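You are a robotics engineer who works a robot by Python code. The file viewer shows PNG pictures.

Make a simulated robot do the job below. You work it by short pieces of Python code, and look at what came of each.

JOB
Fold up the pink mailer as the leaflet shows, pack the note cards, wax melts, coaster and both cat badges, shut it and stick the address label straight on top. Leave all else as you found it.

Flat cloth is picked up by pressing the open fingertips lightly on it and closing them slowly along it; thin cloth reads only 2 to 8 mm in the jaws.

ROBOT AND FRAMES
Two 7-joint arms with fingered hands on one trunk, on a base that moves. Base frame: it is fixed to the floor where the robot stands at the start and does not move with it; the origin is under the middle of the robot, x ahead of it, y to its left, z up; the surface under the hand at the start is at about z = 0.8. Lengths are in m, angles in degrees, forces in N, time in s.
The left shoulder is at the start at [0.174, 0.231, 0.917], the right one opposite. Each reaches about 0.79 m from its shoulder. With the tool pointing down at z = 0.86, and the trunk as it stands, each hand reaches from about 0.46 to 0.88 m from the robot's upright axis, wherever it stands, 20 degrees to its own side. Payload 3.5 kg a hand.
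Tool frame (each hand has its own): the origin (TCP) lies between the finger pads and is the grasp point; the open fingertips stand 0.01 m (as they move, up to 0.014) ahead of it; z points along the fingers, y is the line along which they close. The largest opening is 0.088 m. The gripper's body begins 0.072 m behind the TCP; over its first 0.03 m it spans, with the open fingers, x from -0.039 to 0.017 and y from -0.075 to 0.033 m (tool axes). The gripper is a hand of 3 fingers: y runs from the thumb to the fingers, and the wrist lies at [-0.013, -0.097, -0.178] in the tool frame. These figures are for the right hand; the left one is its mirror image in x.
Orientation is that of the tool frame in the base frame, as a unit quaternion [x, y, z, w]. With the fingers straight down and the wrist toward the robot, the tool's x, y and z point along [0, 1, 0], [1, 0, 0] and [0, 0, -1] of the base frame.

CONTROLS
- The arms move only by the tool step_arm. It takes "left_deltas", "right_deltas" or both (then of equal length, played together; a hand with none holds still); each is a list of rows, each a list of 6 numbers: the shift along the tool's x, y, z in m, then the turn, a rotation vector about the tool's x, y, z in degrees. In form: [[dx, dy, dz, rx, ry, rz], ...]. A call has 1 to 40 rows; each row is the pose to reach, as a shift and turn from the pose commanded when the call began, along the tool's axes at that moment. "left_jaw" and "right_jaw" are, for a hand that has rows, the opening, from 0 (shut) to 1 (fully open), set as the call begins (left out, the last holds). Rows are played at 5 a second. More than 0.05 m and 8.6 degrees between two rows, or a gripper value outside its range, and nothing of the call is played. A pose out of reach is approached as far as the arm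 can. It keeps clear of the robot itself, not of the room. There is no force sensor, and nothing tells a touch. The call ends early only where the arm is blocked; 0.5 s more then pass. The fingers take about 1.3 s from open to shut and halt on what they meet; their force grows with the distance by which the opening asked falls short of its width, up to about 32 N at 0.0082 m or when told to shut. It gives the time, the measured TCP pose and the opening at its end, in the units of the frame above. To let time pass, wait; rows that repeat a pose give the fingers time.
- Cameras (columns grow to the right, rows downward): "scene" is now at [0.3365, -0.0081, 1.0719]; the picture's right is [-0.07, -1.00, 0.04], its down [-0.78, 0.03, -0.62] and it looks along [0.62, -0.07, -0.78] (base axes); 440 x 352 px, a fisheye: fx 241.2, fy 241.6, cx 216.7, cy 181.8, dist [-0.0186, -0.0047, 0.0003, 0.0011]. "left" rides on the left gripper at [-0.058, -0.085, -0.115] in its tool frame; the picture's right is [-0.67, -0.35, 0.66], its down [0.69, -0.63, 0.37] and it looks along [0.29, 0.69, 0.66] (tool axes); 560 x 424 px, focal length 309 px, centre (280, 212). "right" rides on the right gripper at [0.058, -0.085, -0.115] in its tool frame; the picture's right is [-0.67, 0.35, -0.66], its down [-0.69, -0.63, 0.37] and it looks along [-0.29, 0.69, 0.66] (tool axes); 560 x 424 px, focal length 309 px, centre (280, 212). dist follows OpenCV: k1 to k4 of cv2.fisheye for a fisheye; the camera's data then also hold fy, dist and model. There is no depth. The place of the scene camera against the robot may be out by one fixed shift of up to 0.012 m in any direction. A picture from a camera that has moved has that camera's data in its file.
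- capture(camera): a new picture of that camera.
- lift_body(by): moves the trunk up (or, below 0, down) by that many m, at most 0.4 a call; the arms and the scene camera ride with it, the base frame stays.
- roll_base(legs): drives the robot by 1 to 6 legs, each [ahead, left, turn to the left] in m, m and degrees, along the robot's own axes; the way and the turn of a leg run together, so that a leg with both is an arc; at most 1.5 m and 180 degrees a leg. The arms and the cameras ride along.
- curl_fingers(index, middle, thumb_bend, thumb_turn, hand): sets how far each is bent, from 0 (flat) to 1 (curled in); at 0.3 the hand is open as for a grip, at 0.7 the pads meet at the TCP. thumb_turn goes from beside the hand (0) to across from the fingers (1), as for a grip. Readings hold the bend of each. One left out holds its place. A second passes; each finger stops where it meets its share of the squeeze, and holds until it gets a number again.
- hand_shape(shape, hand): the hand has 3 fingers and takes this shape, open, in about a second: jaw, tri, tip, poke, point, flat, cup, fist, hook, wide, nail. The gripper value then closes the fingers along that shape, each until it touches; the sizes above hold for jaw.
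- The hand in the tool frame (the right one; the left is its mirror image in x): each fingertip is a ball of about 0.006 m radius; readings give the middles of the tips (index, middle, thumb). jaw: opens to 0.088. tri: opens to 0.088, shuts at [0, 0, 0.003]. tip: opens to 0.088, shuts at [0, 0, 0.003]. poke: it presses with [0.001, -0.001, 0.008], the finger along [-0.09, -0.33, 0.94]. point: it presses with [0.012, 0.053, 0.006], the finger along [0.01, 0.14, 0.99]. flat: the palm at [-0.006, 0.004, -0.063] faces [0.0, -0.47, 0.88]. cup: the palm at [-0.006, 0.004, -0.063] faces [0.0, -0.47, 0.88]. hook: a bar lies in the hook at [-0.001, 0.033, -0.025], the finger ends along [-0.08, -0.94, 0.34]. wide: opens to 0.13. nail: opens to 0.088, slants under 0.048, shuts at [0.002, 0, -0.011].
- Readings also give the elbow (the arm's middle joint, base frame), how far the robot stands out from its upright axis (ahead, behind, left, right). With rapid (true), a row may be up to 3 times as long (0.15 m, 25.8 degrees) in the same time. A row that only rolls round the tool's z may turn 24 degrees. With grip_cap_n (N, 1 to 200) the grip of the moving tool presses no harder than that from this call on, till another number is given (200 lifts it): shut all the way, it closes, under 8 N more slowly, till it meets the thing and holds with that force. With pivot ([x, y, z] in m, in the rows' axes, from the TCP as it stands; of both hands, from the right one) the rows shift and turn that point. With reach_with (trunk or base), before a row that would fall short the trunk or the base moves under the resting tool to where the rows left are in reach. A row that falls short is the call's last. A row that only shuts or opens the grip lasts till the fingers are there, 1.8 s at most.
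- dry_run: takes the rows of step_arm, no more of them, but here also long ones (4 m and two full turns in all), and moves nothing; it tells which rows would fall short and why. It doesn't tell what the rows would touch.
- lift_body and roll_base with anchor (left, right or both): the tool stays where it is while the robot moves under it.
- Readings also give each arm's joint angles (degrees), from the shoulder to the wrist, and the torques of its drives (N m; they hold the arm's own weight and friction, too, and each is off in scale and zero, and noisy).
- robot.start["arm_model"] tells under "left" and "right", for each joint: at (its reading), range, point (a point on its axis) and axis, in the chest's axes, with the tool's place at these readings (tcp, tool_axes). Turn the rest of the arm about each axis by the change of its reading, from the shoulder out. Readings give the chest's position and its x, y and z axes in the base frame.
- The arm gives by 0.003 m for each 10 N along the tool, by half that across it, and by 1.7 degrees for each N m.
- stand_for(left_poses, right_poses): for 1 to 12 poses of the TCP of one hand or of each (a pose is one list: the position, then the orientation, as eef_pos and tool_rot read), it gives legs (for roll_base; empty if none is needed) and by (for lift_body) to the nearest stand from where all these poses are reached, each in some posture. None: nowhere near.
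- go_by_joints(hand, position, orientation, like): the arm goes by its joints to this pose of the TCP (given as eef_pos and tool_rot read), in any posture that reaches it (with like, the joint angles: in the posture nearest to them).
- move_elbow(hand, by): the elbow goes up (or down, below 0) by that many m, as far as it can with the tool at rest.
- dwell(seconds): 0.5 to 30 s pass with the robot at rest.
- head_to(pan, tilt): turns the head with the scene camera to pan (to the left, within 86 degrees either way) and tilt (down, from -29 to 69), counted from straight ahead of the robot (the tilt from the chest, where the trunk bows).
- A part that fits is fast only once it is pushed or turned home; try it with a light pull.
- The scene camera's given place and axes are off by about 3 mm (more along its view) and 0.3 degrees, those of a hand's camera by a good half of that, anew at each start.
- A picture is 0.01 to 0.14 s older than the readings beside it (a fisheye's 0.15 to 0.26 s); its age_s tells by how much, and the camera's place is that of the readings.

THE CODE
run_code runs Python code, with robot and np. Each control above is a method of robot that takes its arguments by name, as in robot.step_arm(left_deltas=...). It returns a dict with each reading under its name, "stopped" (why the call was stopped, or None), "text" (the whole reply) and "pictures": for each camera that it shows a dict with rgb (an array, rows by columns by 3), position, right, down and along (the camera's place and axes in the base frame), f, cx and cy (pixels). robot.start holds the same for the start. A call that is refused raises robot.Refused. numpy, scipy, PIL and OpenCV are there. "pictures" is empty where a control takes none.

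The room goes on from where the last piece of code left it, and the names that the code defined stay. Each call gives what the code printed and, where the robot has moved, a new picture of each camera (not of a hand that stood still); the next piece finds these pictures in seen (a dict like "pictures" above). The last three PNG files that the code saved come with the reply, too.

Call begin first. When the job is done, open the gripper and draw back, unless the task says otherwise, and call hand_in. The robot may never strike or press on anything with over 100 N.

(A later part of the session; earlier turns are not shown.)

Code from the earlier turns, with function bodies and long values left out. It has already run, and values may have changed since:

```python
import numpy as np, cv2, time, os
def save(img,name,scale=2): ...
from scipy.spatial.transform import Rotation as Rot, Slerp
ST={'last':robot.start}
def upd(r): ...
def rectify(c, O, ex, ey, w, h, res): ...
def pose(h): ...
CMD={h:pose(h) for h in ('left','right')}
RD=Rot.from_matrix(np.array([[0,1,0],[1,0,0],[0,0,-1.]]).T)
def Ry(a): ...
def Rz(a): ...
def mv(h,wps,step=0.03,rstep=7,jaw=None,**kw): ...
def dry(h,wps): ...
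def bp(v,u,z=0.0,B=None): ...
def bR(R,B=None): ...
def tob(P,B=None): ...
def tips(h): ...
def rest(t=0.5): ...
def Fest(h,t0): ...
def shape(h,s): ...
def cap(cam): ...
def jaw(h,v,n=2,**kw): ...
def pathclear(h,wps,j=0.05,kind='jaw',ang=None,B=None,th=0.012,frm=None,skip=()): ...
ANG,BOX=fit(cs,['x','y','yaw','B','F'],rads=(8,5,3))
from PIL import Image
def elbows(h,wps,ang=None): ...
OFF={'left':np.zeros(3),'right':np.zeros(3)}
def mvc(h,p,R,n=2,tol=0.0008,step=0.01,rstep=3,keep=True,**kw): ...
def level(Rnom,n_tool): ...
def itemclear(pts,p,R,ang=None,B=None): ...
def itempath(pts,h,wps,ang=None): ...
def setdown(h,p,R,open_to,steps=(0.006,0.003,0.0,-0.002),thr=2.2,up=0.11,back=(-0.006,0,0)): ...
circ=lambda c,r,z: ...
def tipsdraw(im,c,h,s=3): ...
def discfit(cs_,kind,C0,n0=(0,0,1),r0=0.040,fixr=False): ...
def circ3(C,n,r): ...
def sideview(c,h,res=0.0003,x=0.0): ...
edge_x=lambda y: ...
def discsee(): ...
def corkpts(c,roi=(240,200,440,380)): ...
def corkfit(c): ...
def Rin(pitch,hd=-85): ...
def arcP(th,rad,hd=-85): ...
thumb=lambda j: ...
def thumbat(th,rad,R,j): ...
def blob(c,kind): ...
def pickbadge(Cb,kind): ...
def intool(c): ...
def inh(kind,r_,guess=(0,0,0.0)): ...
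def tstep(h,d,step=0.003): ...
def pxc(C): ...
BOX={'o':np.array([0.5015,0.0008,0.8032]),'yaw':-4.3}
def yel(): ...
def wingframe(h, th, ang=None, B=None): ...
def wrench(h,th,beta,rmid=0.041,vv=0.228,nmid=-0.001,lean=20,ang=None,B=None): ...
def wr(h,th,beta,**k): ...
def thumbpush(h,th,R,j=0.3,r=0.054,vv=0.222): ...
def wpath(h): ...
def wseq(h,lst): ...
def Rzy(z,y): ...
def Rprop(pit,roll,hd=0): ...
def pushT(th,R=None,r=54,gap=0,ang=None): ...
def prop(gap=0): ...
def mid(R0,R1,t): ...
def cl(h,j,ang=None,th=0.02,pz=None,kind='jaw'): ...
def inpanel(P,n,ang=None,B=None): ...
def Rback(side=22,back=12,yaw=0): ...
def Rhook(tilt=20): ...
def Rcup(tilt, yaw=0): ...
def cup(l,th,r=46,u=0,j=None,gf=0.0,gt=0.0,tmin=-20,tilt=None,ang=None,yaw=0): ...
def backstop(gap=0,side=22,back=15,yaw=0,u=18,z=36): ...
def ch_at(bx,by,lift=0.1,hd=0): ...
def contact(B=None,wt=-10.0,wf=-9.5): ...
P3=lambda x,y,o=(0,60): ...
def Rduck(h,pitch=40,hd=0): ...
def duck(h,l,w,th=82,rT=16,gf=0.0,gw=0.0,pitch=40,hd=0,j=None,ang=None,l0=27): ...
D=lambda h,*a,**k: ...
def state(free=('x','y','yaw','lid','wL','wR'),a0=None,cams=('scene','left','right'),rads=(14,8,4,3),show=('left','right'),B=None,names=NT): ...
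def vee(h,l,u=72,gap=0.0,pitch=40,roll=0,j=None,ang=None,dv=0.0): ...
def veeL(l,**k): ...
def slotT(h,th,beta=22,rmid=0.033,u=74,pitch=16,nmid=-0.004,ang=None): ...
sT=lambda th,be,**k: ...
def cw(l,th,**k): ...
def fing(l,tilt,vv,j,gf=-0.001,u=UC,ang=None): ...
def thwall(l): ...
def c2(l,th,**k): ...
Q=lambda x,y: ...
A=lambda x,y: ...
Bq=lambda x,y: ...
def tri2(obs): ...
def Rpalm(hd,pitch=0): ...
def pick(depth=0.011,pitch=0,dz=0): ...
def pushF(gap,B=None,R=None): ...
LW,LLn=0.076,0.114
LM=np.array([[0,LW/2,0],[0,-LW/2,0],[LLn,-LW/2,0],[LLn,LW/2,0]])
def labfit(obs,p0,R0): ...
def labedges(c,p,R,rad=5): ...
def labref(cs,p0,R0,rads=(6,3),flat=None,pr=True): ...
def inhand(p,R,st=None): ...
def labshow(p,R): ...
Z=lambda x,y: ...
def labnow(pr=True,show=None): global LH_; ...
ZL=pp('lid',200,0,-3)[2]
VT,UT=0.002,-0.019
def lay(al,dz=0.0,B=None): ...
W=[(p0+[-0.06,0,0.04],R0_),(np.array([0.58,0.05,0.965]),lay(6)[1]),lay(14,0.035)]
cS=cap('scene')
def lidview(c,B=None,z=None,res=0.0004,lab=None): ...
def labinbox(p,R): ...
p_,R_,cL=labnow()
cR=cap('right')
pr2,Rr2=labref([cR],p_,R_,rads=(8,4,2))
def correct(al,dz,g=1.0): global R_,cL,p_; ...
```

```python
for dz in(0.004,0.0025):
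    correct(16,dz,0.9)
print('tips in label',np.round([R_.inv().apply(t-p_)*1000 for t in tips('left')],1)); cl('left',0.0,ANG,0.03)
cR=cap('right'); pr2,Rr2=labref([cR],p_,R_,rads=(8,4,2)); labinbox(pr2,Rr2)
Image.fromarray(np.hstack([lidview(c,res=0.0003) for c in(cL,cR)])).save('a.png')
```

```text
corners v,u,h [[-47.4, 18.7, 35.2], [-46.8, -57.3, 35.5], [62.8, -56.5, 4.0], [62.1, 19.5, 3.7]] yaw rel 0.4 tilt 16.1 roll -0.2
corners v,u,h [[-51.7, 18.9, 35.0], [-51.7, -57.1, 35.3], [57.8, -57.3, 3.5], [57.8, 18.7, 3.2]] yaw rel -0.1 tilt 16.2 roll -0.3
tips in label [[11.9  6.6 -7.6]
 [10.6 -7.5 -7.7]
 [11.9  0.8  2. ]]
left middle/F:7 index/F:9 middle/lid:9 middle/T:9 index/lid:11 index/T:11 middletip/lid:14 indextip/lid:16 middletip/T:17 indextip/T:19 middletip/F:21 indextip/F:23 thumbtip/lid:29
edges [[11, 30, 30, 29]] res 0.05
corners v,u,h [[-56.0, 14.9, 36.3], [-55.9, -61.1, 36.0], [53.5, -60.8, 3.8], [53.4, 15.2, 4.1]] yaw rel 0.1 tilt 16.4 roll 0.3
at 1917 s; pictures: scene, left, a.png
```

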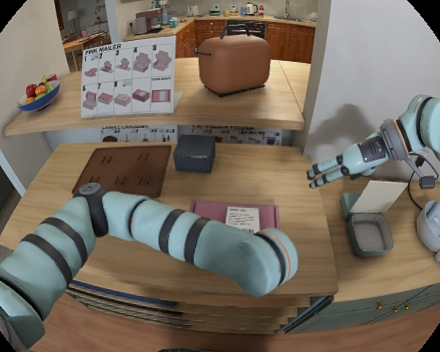

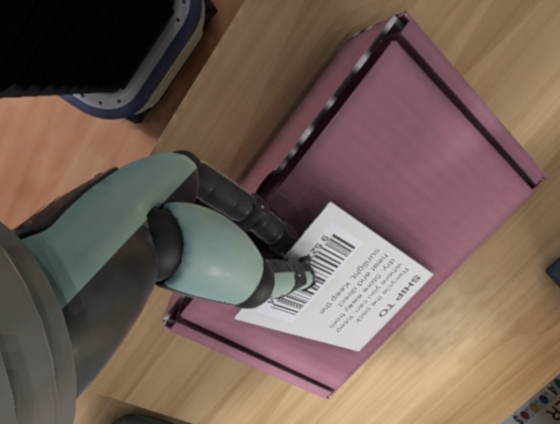

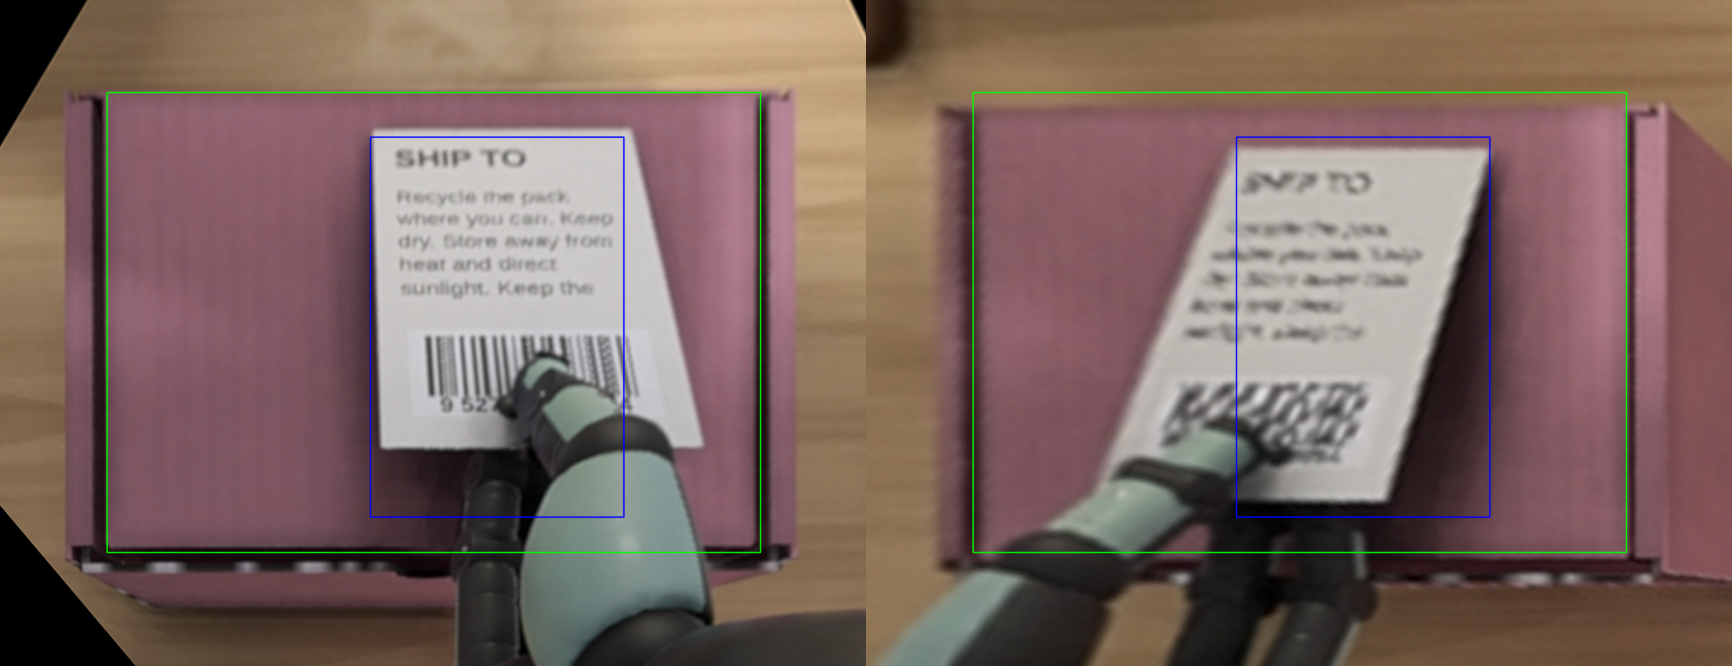

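```python
for i in range(2):
    pc,Rc=CMD['left']; mv('left',(pc+[0,0,-0.0025],Rc),step=0.0013,quiet=True); rest()
    p_,R_,cL=labnow(pr=False); labinbox(p_,R_); print(np.round(pose('left')[0],4))
cl('left',0.0,ANG,0.03)
cR=cap('right'); pr2,Rr2=labref([cR],p_,R_,rads=(8,4,2)); labinbox(pr2,Rr2)
Image.fromarray(np.hstack([lidview(c,res=0.0003) for c in(cL,cR)])).save('a.png')
```

```text
corners v,u,h [[-53.0, 18.5, 32.2], [-52.9, -57.5, 32.1], [57.1, -57.3, 2.1], [57.0, 18.7, 2.2]] yaw rel 0.1 tilt 15.2 roll 0.1
[ 0.475  -0.0171  0.9033]
corners v,u,h [[-52.3, 19.4, 27.6], [-52.6, -56.6, 27.7], [58.5, -57.0, 1.9], [58.7, 19.0, 1.8]] yaw rel -0.2 tilt 13.0 roll -0.1
[ 0.4757 -0.0167  0.8997]
left middle/F:0 index/F:2 middle/lid:3 middle/T:3 index/lid:4 index/T:4 middletip/lid:7 indextip/lid:9 middletip/T:13 indextip/T:15 middletip/F:18 indextip/F:20 thumbtip/lid:22
edges [[10, 30, 30, 30]] res 0.05
corners v,u,h [[-55.9, 15.4, 28.6], [-55.9, -60.6, 28.0], [55.1, -60.3, 1.8], [55.0, 15.7, 2.5]] yaw rel 0.2 tilt 13.3 roll 0.5
at 1919 s; pictures: scene, left, a.png
```

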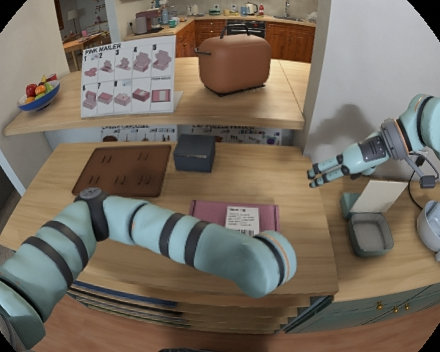

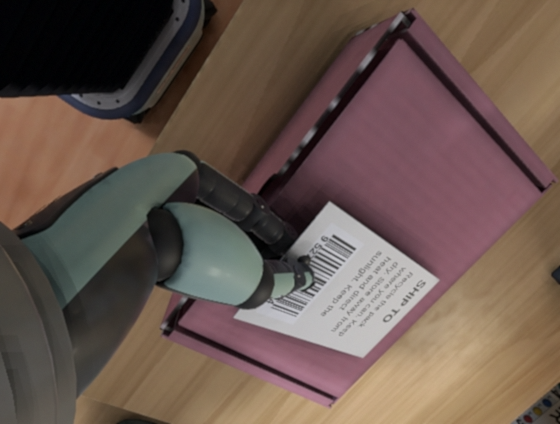

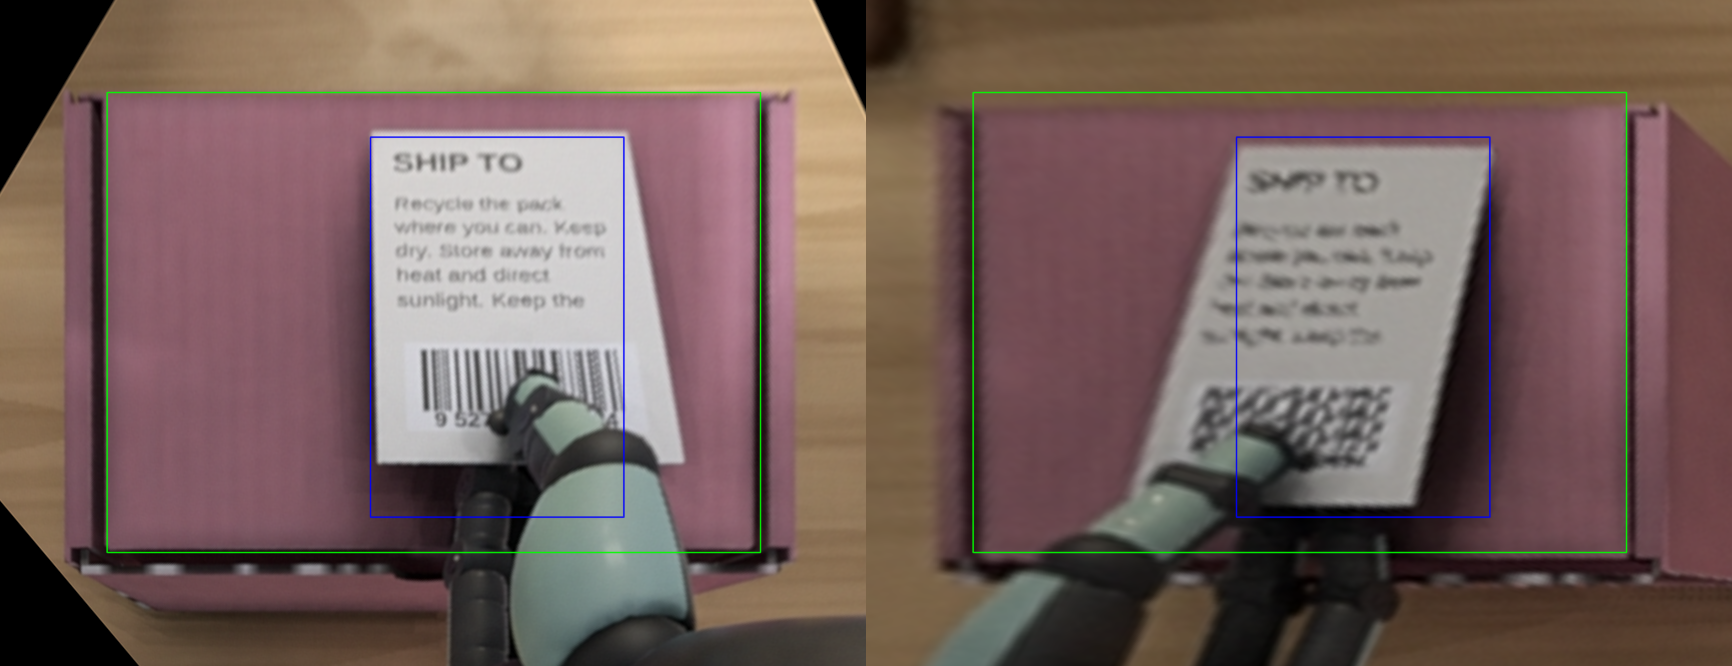

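```python
def labtrack():
    global p_,R_,cL
    cL=cap('left'); p_,R_=labref([cL],p_,R_,rads=(10,5,2),pr=False); labinbox(p_,R_)
    print('  tips in label',np.round([R_.inv().apply(t-p_)*1000 for t in tips('left')],1).tolist(),' tips h',np.round((np.array(tips('left'))[:,2]-ZL)*1000,1))
upd(robot.curl_fingers(thumb_bend=0.56,hand='left')); rest(); print(ST['last']['left_bend'])
labtrack()
cR=cap('right')
Image.fromarray(np.hstack([lidview(c,res=0.0003) for c in(cL,cR)])).save('a.png')
```

```text
[0.7, 0.7, 0.6, 1.0]
corners v,u,h [[-51.6, 20.1, 30.0], [-50.7, -55.9, 30.0], [59.7, -54.7, 2.0], [58.9, 21.3, 1.9]] yaw rel 0.6 tilt 14.2 roll -0.0
  tips in label [[12.7, 5.7, -9.3], [12.4, -8.4, -9.6], [14.9, -4.7, 16.5]]  tips h [17.8 17.6 42.4]
at 1921 s; pictures: scene, left, a.png
```

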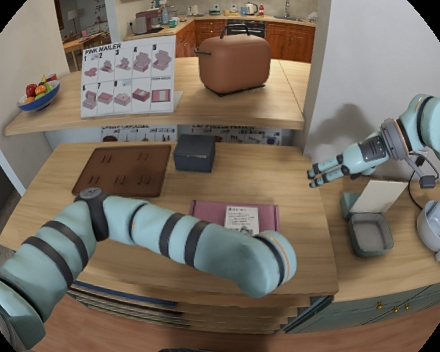

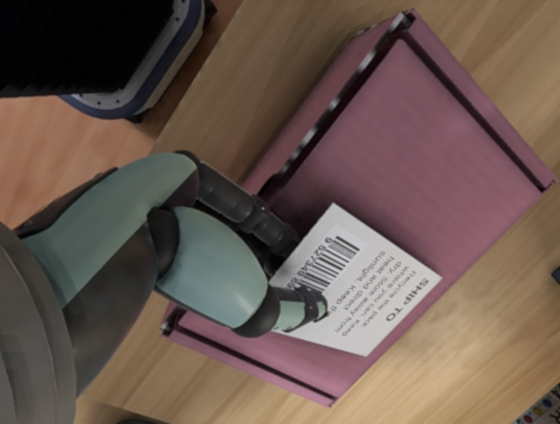

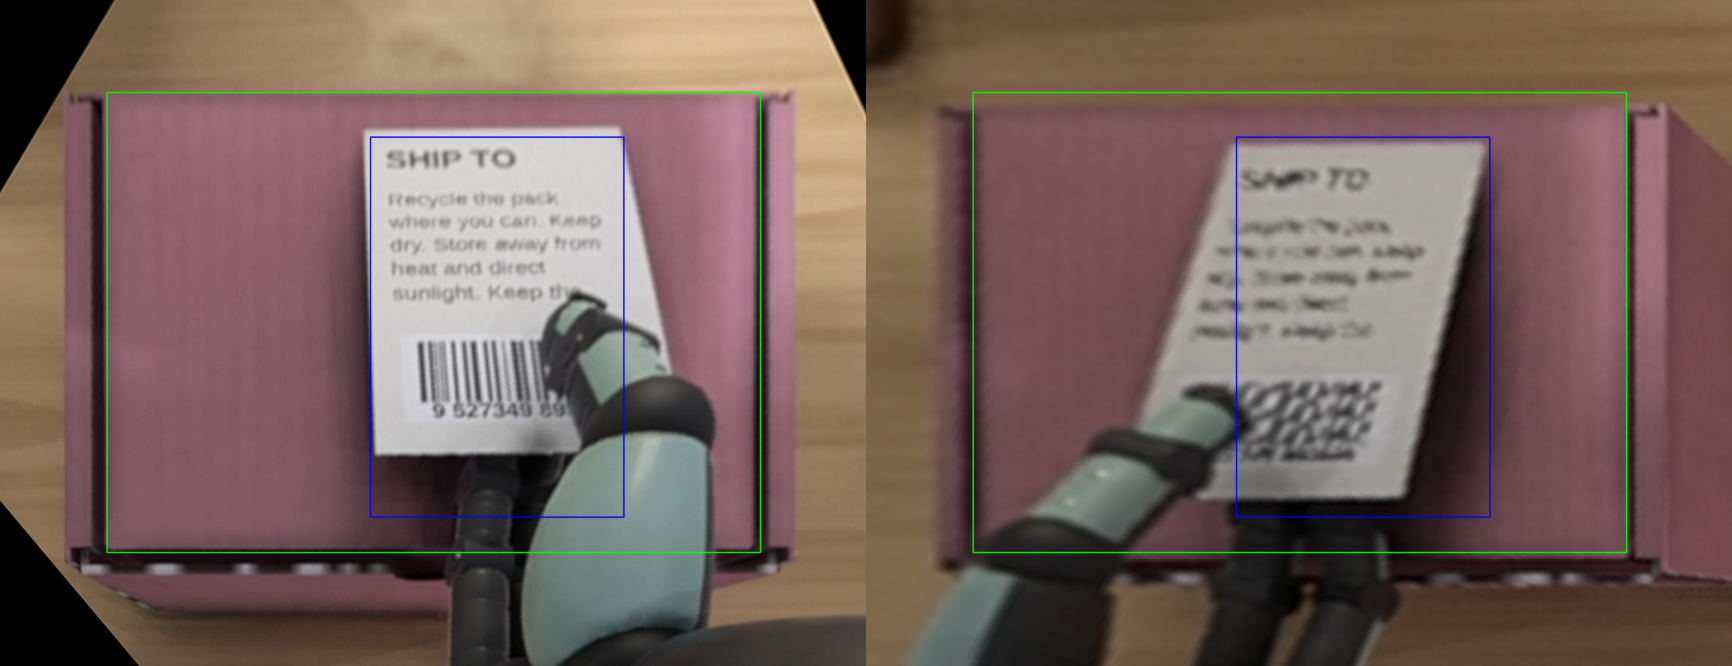

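```python
V=Rz(BOX['yaw']); pc,Rc=CMD['left']; tp=np.mean(tips('left')[:2],0); Pm,Rm=pose('left'); tl=Rm.inv().apply(tp-Pm)
tc=pc+Rc.apply(tl)
def peel(dp,dh,dv):
    R=Rot.from_rotvec(V.apply([0,1,0])*np.radians(dp))*Rc; return tc+V.apply([dv,0,dh])-R.apply(tl),R
steps=[(5,-0.0015,0),(10,-0.004,-0.0005),(15,-0.0065,-0.001)]
for s_ in steps:
    p,R=peel(*s_); cl('left',0.0,ANG,0.012,(p+Pm-pc,R))
print(dry('left',[peel(*s_) for s_ in steps]+[peel(15,-0.0065,-0.025),peel(15,0.03,-0.06)]).split('\n')[0])
for s_ in steps[:2]:
    mv('left',peel(*s_),step=0.001,rstep=0.8,quiet=True); rest(); labtrack()
```

```text
left middle/F:1 middle/lid:3 middle/T:3 index/F:3 index/lid:5 index/T:5 middletip/lid:6 indextip/lid:8
left middle/F:2 middle/lid:3 middle/T:3 index/F:4 index/lid:4 index/T:4 middletip/lid:5 indextip/lid:6 middletip/T:10
left middle/lid:2 middle/F:2 middle/T:3 middletip/lid:3 index/lid:3 index/T:4 index/F:4 indextip/lid:4 middletip/T:9 indextip/T:11
every row is in reach
corners v,u,h [[-50.1, 19.4, 29.5], [-49.3, -56.6, 29.6], [61.5, -55.4, 2.5], [60.6, 20.6, 2.4]] yaw rel 0.6 tilt 13.7 roll -0.1
  tips in label [[11.5, 6.2, -9.6], [11.2, -7.9, -10.0], [16.8, -4.6, 17.6]]  tips h [17.4 17.2 42.7]
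corners v,u,h [[-51.5, 19.9, 24.9], [-51.3, -56.1, 24.9], [60.2, -55.9, 1.4], [60.1, 20.1, 1.4]] yaw rel 0.1 tilt 11.9 roll 0.0
  tips in label [[11.0, 5.9, -7.2], [10.8, -8.2, -7.5], [19.6, -4.7, 19.2]]  tips h [15.5 15.3 39.7]
at 1926 s; pictures: scene, left
```

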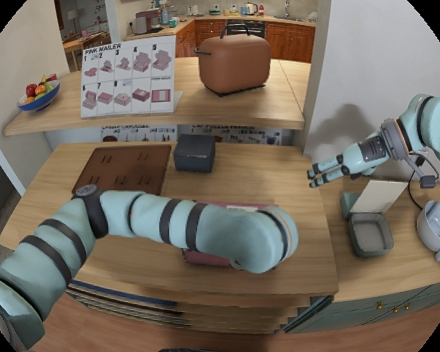

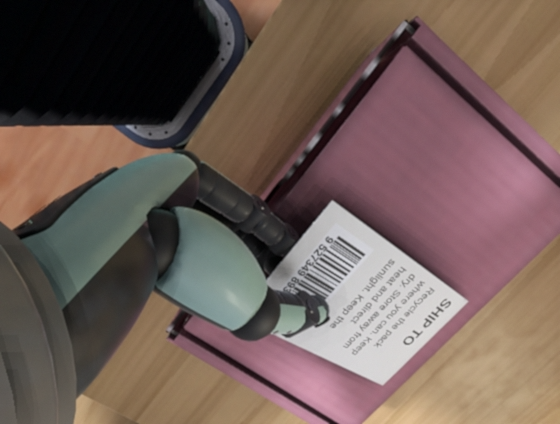

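```python
for s_ in [(15,-0.0075,-0.001),(15,-0.0075,-0.004),(15,-0.0075,-0.007)]:
    mv('left',peel(*s_),step=0.001,rstep=0.8,quiet=True); rest(); labtrack()
cl('left',0.0,ANG,0.012)
```

```text
corners v,u,h [[-50.1, 20.0, 21.3], [-49.9, -56.0, 21.4], [62.4, -55.8, 2.0], [62.2, 20.2, 1.9]] yaw rel 0.1 tilt 9.8 roll -0.1
  tips in label [[10.1, 5.6, -8.5], [9.8, -8.5, -8.7], [21.8, -5.0, 16.8]]  tips h [11.3 11.1 34.2]
corners v,u,h [[-49.5, 19.8, 21.5], [-49.1, -56.2, 21.5], [63.1, -55.6, 1.4], [62.7, 20.4, 1.3]] yaw rel 0.3 tilt 10.2 roll -0.0
  tips in label [[7.5, 5.6, -8.6], [7.2, -8.5, -8.9], [19.0, -5.0, 16.7]]  tips h [11.7 11.5 34.6]
corners v,u,h [[-49.8, 22.4, 19.7], [-50.0, -53.6, 19.8], [62.4, -53.8, 0.5], [62.5, 22.2, 0.5]] yaw rel -0.1 tilt 9.7 roll -0.0
  tips in label [[3.7, 4.1, -7.3], [3.5, -10.0, -7.5], [15.5, -6.4, 18.0]]  tips h [12.  11.8 34.9]
left middle/F:2 middle/lid:3 middle/T:3 middletip/lid:4 index/F:4 index/lid:4 index/T:4 indextip/lid:5 middletip/T:6 indextip/T:8 middletip/F:10
at 1931 s; pictures: scene, left
```

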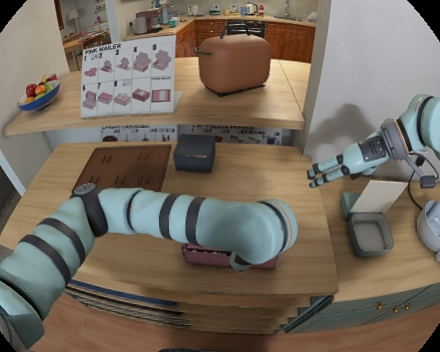

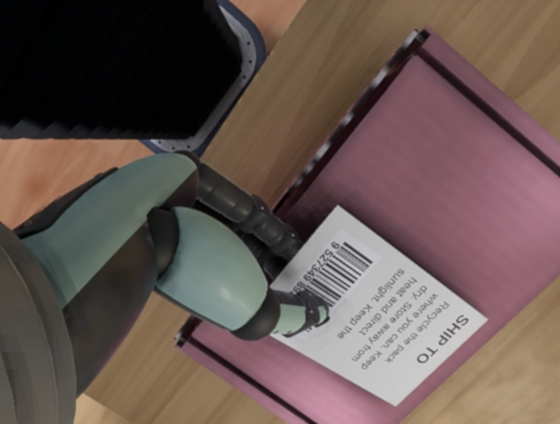

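```python
for s_ in [(15,-0.0078,-0.012),(15,-0.0078,-0.017),(15,-0.0075,-0.024)]:
    mv('left',peel(*s_),step=0.0012,rstep=0.8,quiet=True); rest(); labtrack()
cR=cap('right')
Image.fromarray(np.hstack([lidview(c,res=0.0003) for c in(cL,cR)])).save('a.png')
```

```text
corners v,u,h [[-52.4, 20.9, 20.7], [-52.1, -55.1, 20.5], [60.4, -54.6, 2.1], [60.1, 21.4, 2.2]] yaw rel 0.3 tilt 9.3 roll 0.1
  tips in label [[1.6, 5.2, -9.5], [1.3, -8.9, -9.7], [13.4, -5.3, 15.7]]  tips h [11.  10.8 33.9]
corners v,u,h [[-51.4, 20.5, 18.0], [-51.2, -55.5, 18.1], [61.8, -55.2, 2.7], [61.5, 20.8, 2.6]] yaw rel 0.2 tilt 7.8 roll -0.0
  tips in label [[-5.3, 5.7, -6.5], [-5.6, -8.4, -6.7], [7.3, -4.9, 18.4]]  tips h [12.4 12.2 35.3]
corners v,u,h [[-49.9, 21.0, 0.4], [-50.0, -55.0, 0.5], [64.0, -55.2, 1.6], [64.1, 20.8, 1.6]] yaw rel -0.1 tilt -0.6 roll -0.1
  tips in label [[-15.1, 3.6, 11.6], [-15.4, -10.5, 11.4], [1.0, -6.9, 34.3]]  tips h [11.9 11.7 34.8]
at 1936 s; pictures: scene, left, a.png
```

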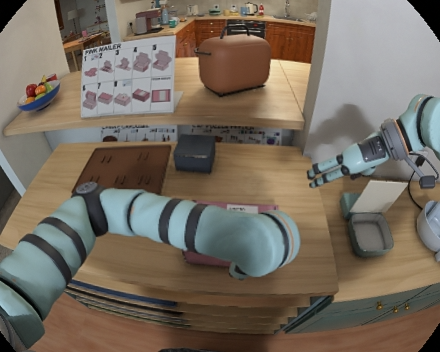

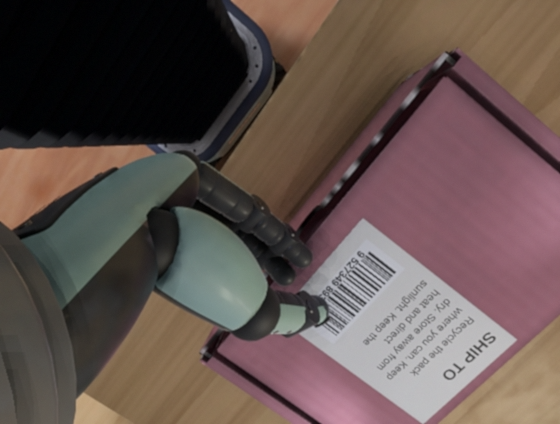

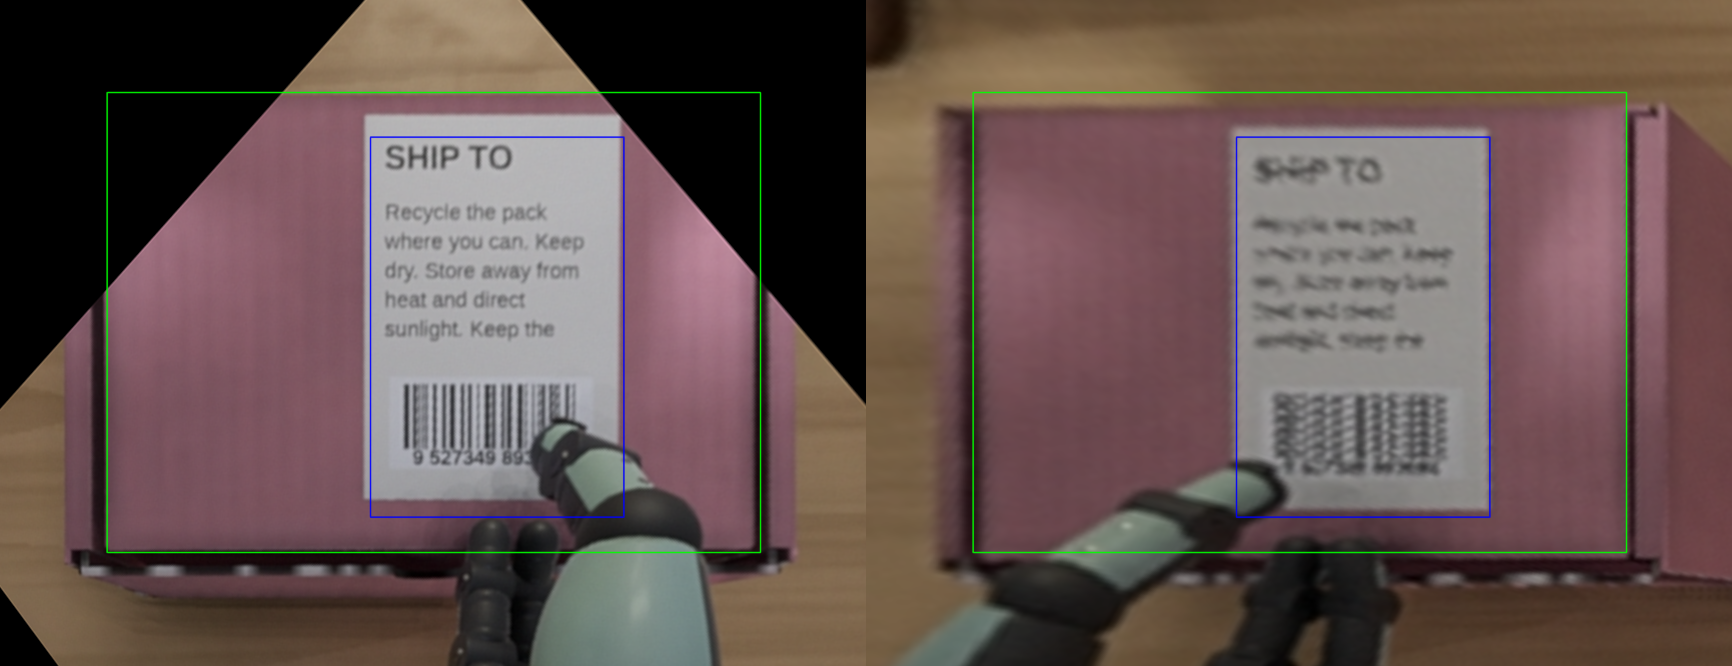

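```python
LAB0=(p_.copy(),R_)
pc,Rc=CMD['left']
W=[(pc+V.apply([-0.015,0,0.02]),Rc),(pc+[0.0,0.08,0.07],Rc),(np.array([0.52,0.24,0.99]),Rz(-20)*Rc)]
print(dry('left',W).split('\n')[0]); pathclear('left',W,0.2,th=0.02)
mv('left',W,step=0.015); rest()
RPr=bR(Rz(60)*Ry(-8)*RD)
def pk(v,u,h): return bp(v,u,0)*[1,1,0]+[0,0,ZL+h]-RPr.apply([0.001,-0.001,0.008]),RPr
W=[pk(0.007,-0.05,0.10),pk(0.007,-0.017,0.03)]
print(dry('right',W+[pk(0.05,0.008,0),pk(-0.035,-0.042,0)]).split('\n')[0]); elbows('right',W); print(ST['last']['right_joint angles'])
```

```text
every row is in reach
left n=32 middletip/F:6@0 indextip/F:6@0 indextip/lid:12@0 indextip/T:12@0 middletip/lid:12@0 middletip/T:12@0 index/F:16@0 middle/F:16@0
left at [0.5207 0.2403 0.988 ] err mm [ 0.7  0.3 -2. ] deg 0.2 open 0.0132
every row is in reach
right elbow zmin 1.045 end [ 0.32 -0.37  1.05] margin 29 err 0.000 [ 64.  42. -56. 107.  79. -63.  29.] ('table', 201) ('SR', 151)
[65.8, 72.5, -37.4, 114.9, 132.5, -75.8, -38.5]
at 1942 s; pictures: scene, left
```

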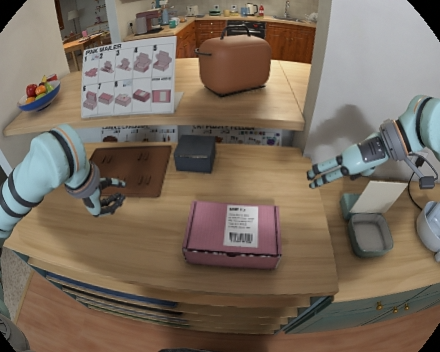

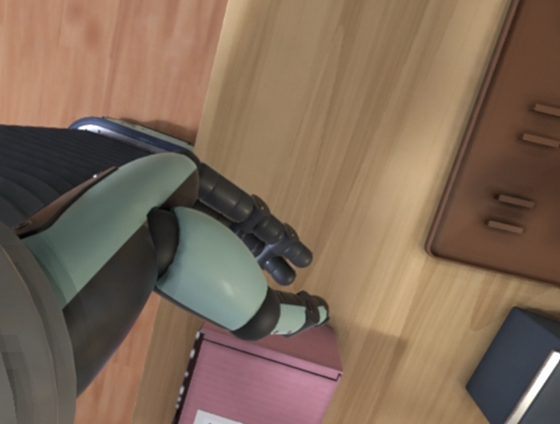

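```python
shape('right','poke')
RPr=bR(Rz(60)*RD)
mv('right',[pk(0.007,-0.05,0.10),pk(0.012,-0.019,0.02)],step=0.02,rstep=5,grip_cap_n=30)
def pressat(v,u,F=7,zmin=-0.007,hold=1.0):
    P,R=pk(v,u,0)
    mvc('right',P+[0,0,0.006],R,n=1,step=0.008,tol=0.001); off=OFF['right'].copy(); t0=rest()['right_joint torques']; log=[]
    dz=0.0
    while True:
        mv('right',(P+off+[0,0,dz],R),step=0.003,quiet=True); rest(); f=Fest('right',t0); log.append((round(dz*1000,1),float(f[2]),round((tips('right')[0][2]-ZL)*1000,1)))
        if f[2]>=F or dz<=zmin+1e-6: break
        dz-=0.0015
    rest(hold); print('press',v,u,log)
    mv('right',(P+off+[0,0,0.012],R),step=0.004,quiet=True)
OFF['right']=np.zeros(3)
pressat(0.012,-0.019)
rest(); cR=cap('right'); cS=cap('scene')
Image.fromarray(np.hstack([lidview(c,res=0.0003) for c in(cR,cS)])).save('a.png')
```

```text
right poke [0.71, 0.93, 1.0, 1.0] [[0.0019, 0.0, 0.0034], [-0.0074, -0.0031, -0.0391], [0.0046, -0.0023, -0.0344]]
right at [ 0.5325 -0.0192  0.9036] err mm [ 0.7  3.4 -0.6] deg 0.5 open 0.0
right at [ 0.5319 -0.0225  0.8898] err [ 0.1  0.1 -0.4] off [-1.2 -2.3 -0.3] deg 0.5
press 0.012 -0.019 [(0.0, 2.0, np.float64(5.1)), (-1.5, 3.4, np.float64(3.7)), (-3.0, 4.8, np.float64(3.7)), (-4.5, 8.9, np.float64(3.0))]
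at 1958 s; pictures: scene, right, a.png
```

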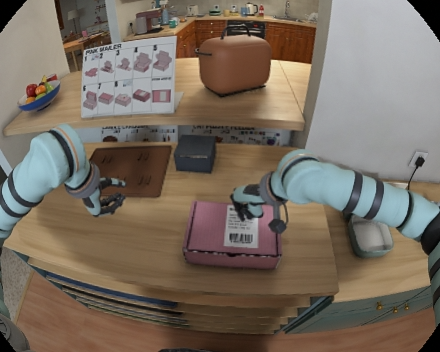

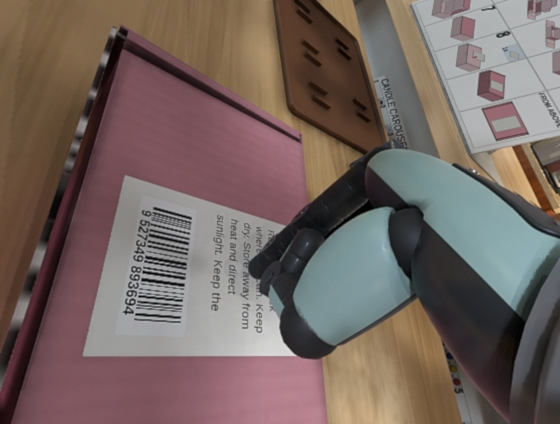

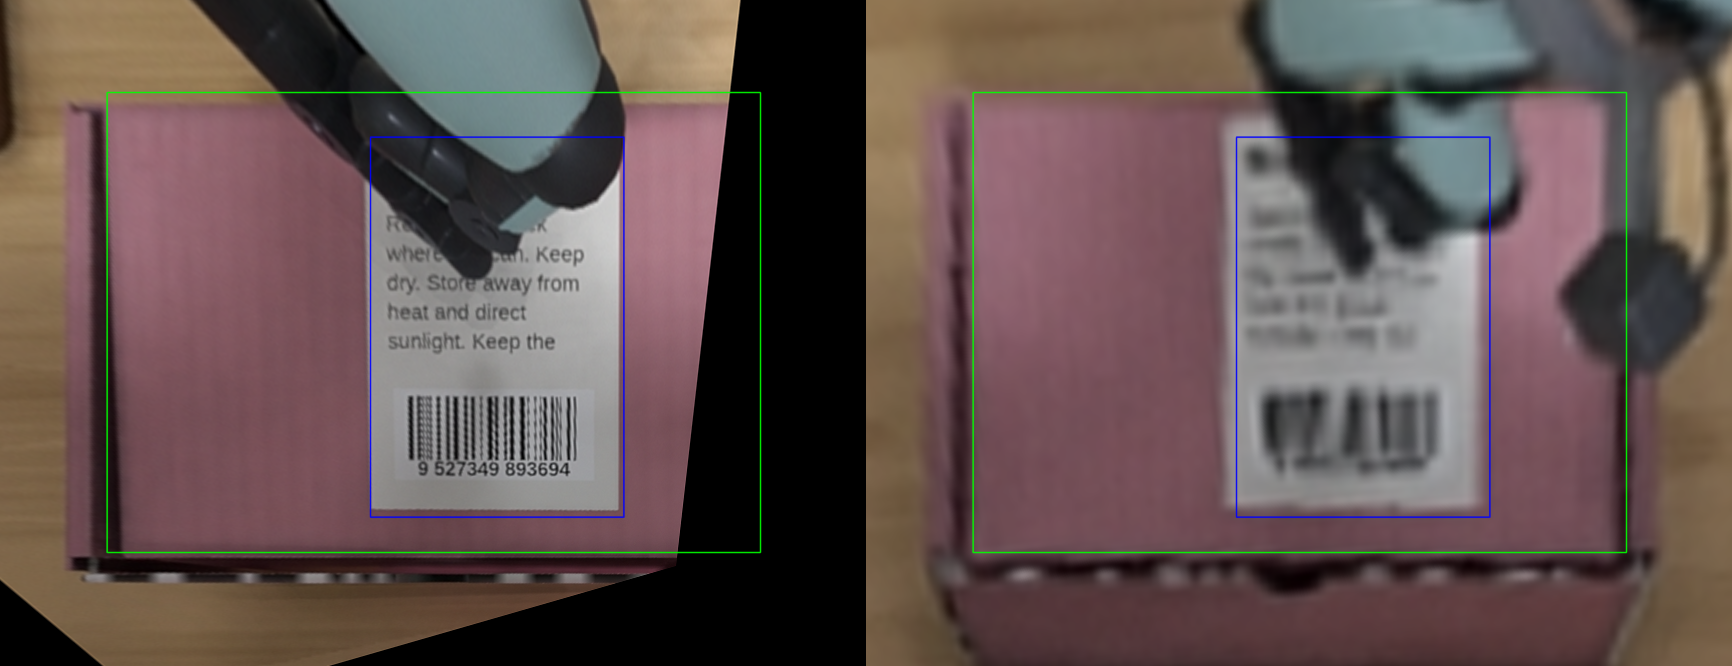

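```python
for v,u in((0.048,0.006),(0.048,-0.044),(0.005,-0.044),(-0.040,-0.044),(-0.040,0.006),(0.005,0.006),(-0.015,-0.019)):
    P,R=pk(v,u,0.012); mv('right',(P+OFF['right'],R),step=0.012,quiet=True)
    pressat(v,u,F=8,zmin=-0.0075)
mv('right',[pk(-0.015,-0.019,0.04),pk(-0.01,-0.08,0.12)],step=0.015); rest()
cR=cap('right'); cS=cap('scene'); cL=cap('left')
Image.fromarray(np.hstack([lidview(c,res=0.0003) for c in(cR,cS)])).save('a.png')
```

```text
right at [ 0.5685 -0.001   0.8916] err [-1.3 -0.1  1.4] off [-2.  -4.8 -0.6] deg 0.4
press 0.048 0.006 [(0.0, 0.7, np.float64(5.5)), (-1.5, 6.1, np.float64(6.6)), (-3.0, 7.7, np.float64(6.0)), (-4.5, 6.9, np.float64(7.4)), (-6.0, 3.7, np.float64(7.4)), (-7.5, 5.5, np.float64(5.9))]
right at [ 0.5654 -0.0517  0.8901] err [-0.  -1.  -0.1] off [-3.1 -3.7 -0.3] deg 0.4
press 0.048 -0.044 [(0.0, 2.6, np.float64(7.9)), (-1.5, 3.8, np.float64(7.8)), (-3.0, 7.5, np.float64(7.5)), (-4.5, 11.4, np.float64(5.7))]
right at [ 0.5232 -0.0457  0.8883] err [ 0.6  1.2 -1.9] off [-2.2 -3.   0.2] deg 0.5
press 0.005 -0.044 [(0.0, -0.2, np.float64(7.3)), (-1.5, -0.5, np.float64(6.1)), (-3.0, 2.5, np.float64(6.4)), (-4.5, 5.3, np.float64(6.3)), (-6.0, 6.7, np.float64(6.5)), (-7.5, 11.7, np.float64(4.2))]
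right at [ 0.4794 -0.042   0.8902] err [1.6 1.  0. ] off [-0.1 -3.1  0.5] deg 0.6
press -0.04 -0.044 [(0.0, 0.7, np.float64(4.0)), (-1.5, 0.1, np.float64(1.8)), (-3.0, 3.7, np.float64(1.4)), (-4.5, 4.4, np.float64(2.2)), (-6.0, 7.9, np.float64(2.3)), (-7.5, 12.1, np.float64(2.7))]
right at [0.484  0.0061 0.8906] err [ 1.9 -0.7  0.4] off [-1.4 -3.3  0.8] deg 0.6
press -0.04 0.006 [(0.0, -0.1, np.float64(7.2)), (-1.5, -0.2, np.float64(4.9)), (-3.0, 0.4, np.float64(3.7)), (-4.5, 4.4, np.float64(3.6)), (-6.0, 6.2, np.float64(3.1)), (-7.5, 3.8, np.float64(2.8))]
right at [0.5265 0.0031 0.8915] err [-0.5  0.2  1.3] off [-2.8 -3.2 -0.8] deg 0.5
press 0.005 0.006 [(0.0, -0.8, np.float64(5.8)), (-1.5, -0.8, np.float64(4.1)), (-3.0, 2.7, np.float64(4.1)), (-4.5, 5.9, np.float64(4.0)), (-6.0, 12.1, np.float64(4.1))]
right at [ 0.5053 -0.0206  0.8923] err [ 0.4 -0.3  2.1] off [-2.2 -2.2  1.4] deg 0.5
press -0.015 -0.019 [(0.0, -1.1, np.float64(7.0)), (-1.5, -0.1, np.float64(5.3)), (-3.0, -0.9, np.float64(4.5)), (-4.5, 4.7, np.float64(4.3)), (-6.0, 4.2, np.float64(3.2)), (-7.5, 7.4, np.float64(3.6))]
right at [ 0.5043 -0.0781  1.0036] err mm [-0.2  3.4 -0.6] deg 0.4 open 0.0
at 2048 s; pictures: scene, right, a.png
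```

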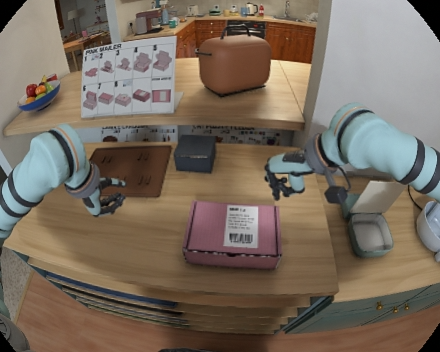

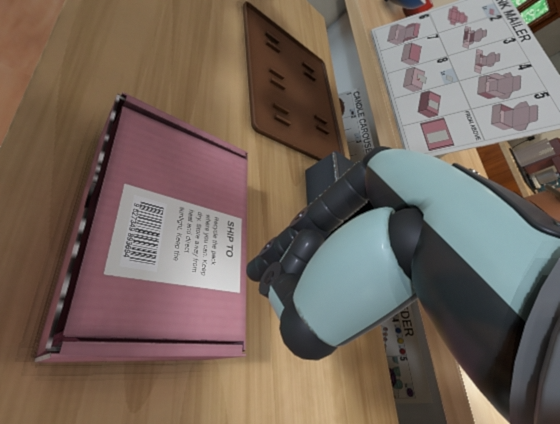

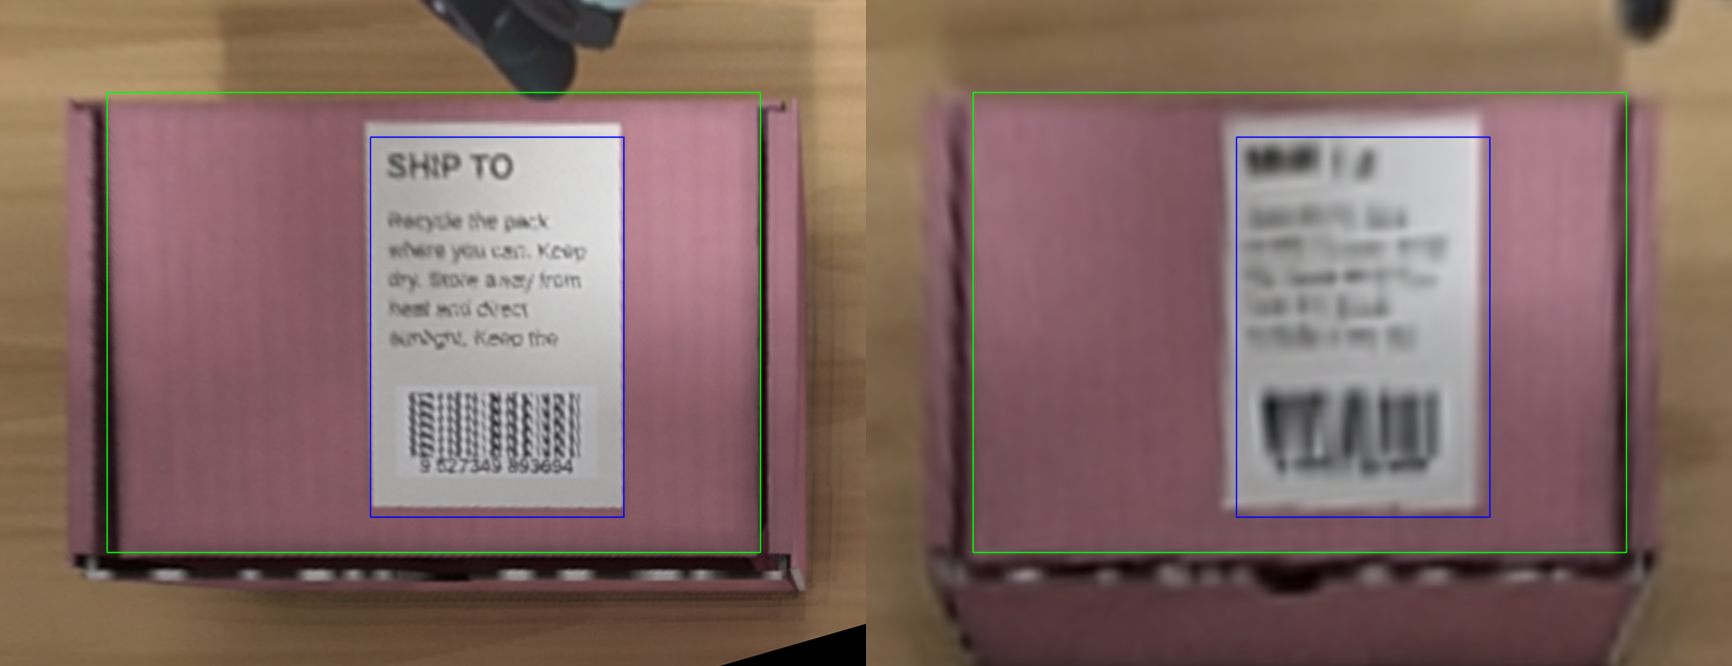

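```python
P,R=pk(0.005,-0.019,0.03); mv('right',(P+OFF['right'],R),step=0.02,quiet=True)
pressat(0.005,-0.019,F=15,zmin=-0.0105,hold=3)
mv('right',[pk(0.005,-0.019,0.05),pk(-0.03,-0.16,0.16)],step=0.02)
shape('right','jaw'); shape('left','jaw')
jaw('right',1.0); jaw('left',1.0)
rest(30)
cR=cap('right'); cS=cap('scene'); cL=cap('left')
pl_,Rl_=labref([cR],*LAB0,rads=(10,5,2)); labinbox(pl_,Rl_)
Image.fromarray(np.hstack([lidview(c,res=0.0003) for c in(cR,cS)])).save('a.png'); save(cR['rgb'][60:400,0:320],'b.png',3)
```

```text
right at [ 0.5236 -0.0226  0.8899] err [-1.2 -0.6 -0.3] off [-2.8 -3.1  0.2] deg 0.5
press 0.005 -0.019 [(0.0, 0.6, np.float64(6.0)), (-1.5, 0.0, np.float64(5.5)), (-3.0, 3.4, np.float64(3.9)), (-4.5, 8.1, np.float64(4.5)), (-6.0, 10.2, np.float64(4.4)), (-7.5, 14.0, np.float64(4.3)), (-9.0, 17.0, np.float64(4.2))]
right at [ 0.4772 -0.1575  1.0445] err mm [-0.4  1.9  0.3] deg 0.5 open 0.0
right jaw [0.3, 0.31, 0.3, 0.97] [[0.0047, 0.0496, 0.0018], [-0.0101, 0.0495, 0.0033], [-0.001, -0.051, 0.0005]]
left jaw [0.33, 0.3, 0.3, 0.97] [[-0.0053, 0.0463, 0.003], [0.009, 0.0499, 0.0032], [0.0002, -0.0509, 0.0018]]
edges [[30, 30, 30, 30]] res 0.04
corners v,u,h [[-51.7, 20.8, -0.3], [-51.8, -55.2, -0.9], [62.2, -55.3, 3.4], [62.2, 20.7, 3.9]] yaw rel -0.1 tilt -2.1 roll 0.4
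at 2102 s; pictures: scene, right, left, a.png, b.png
```

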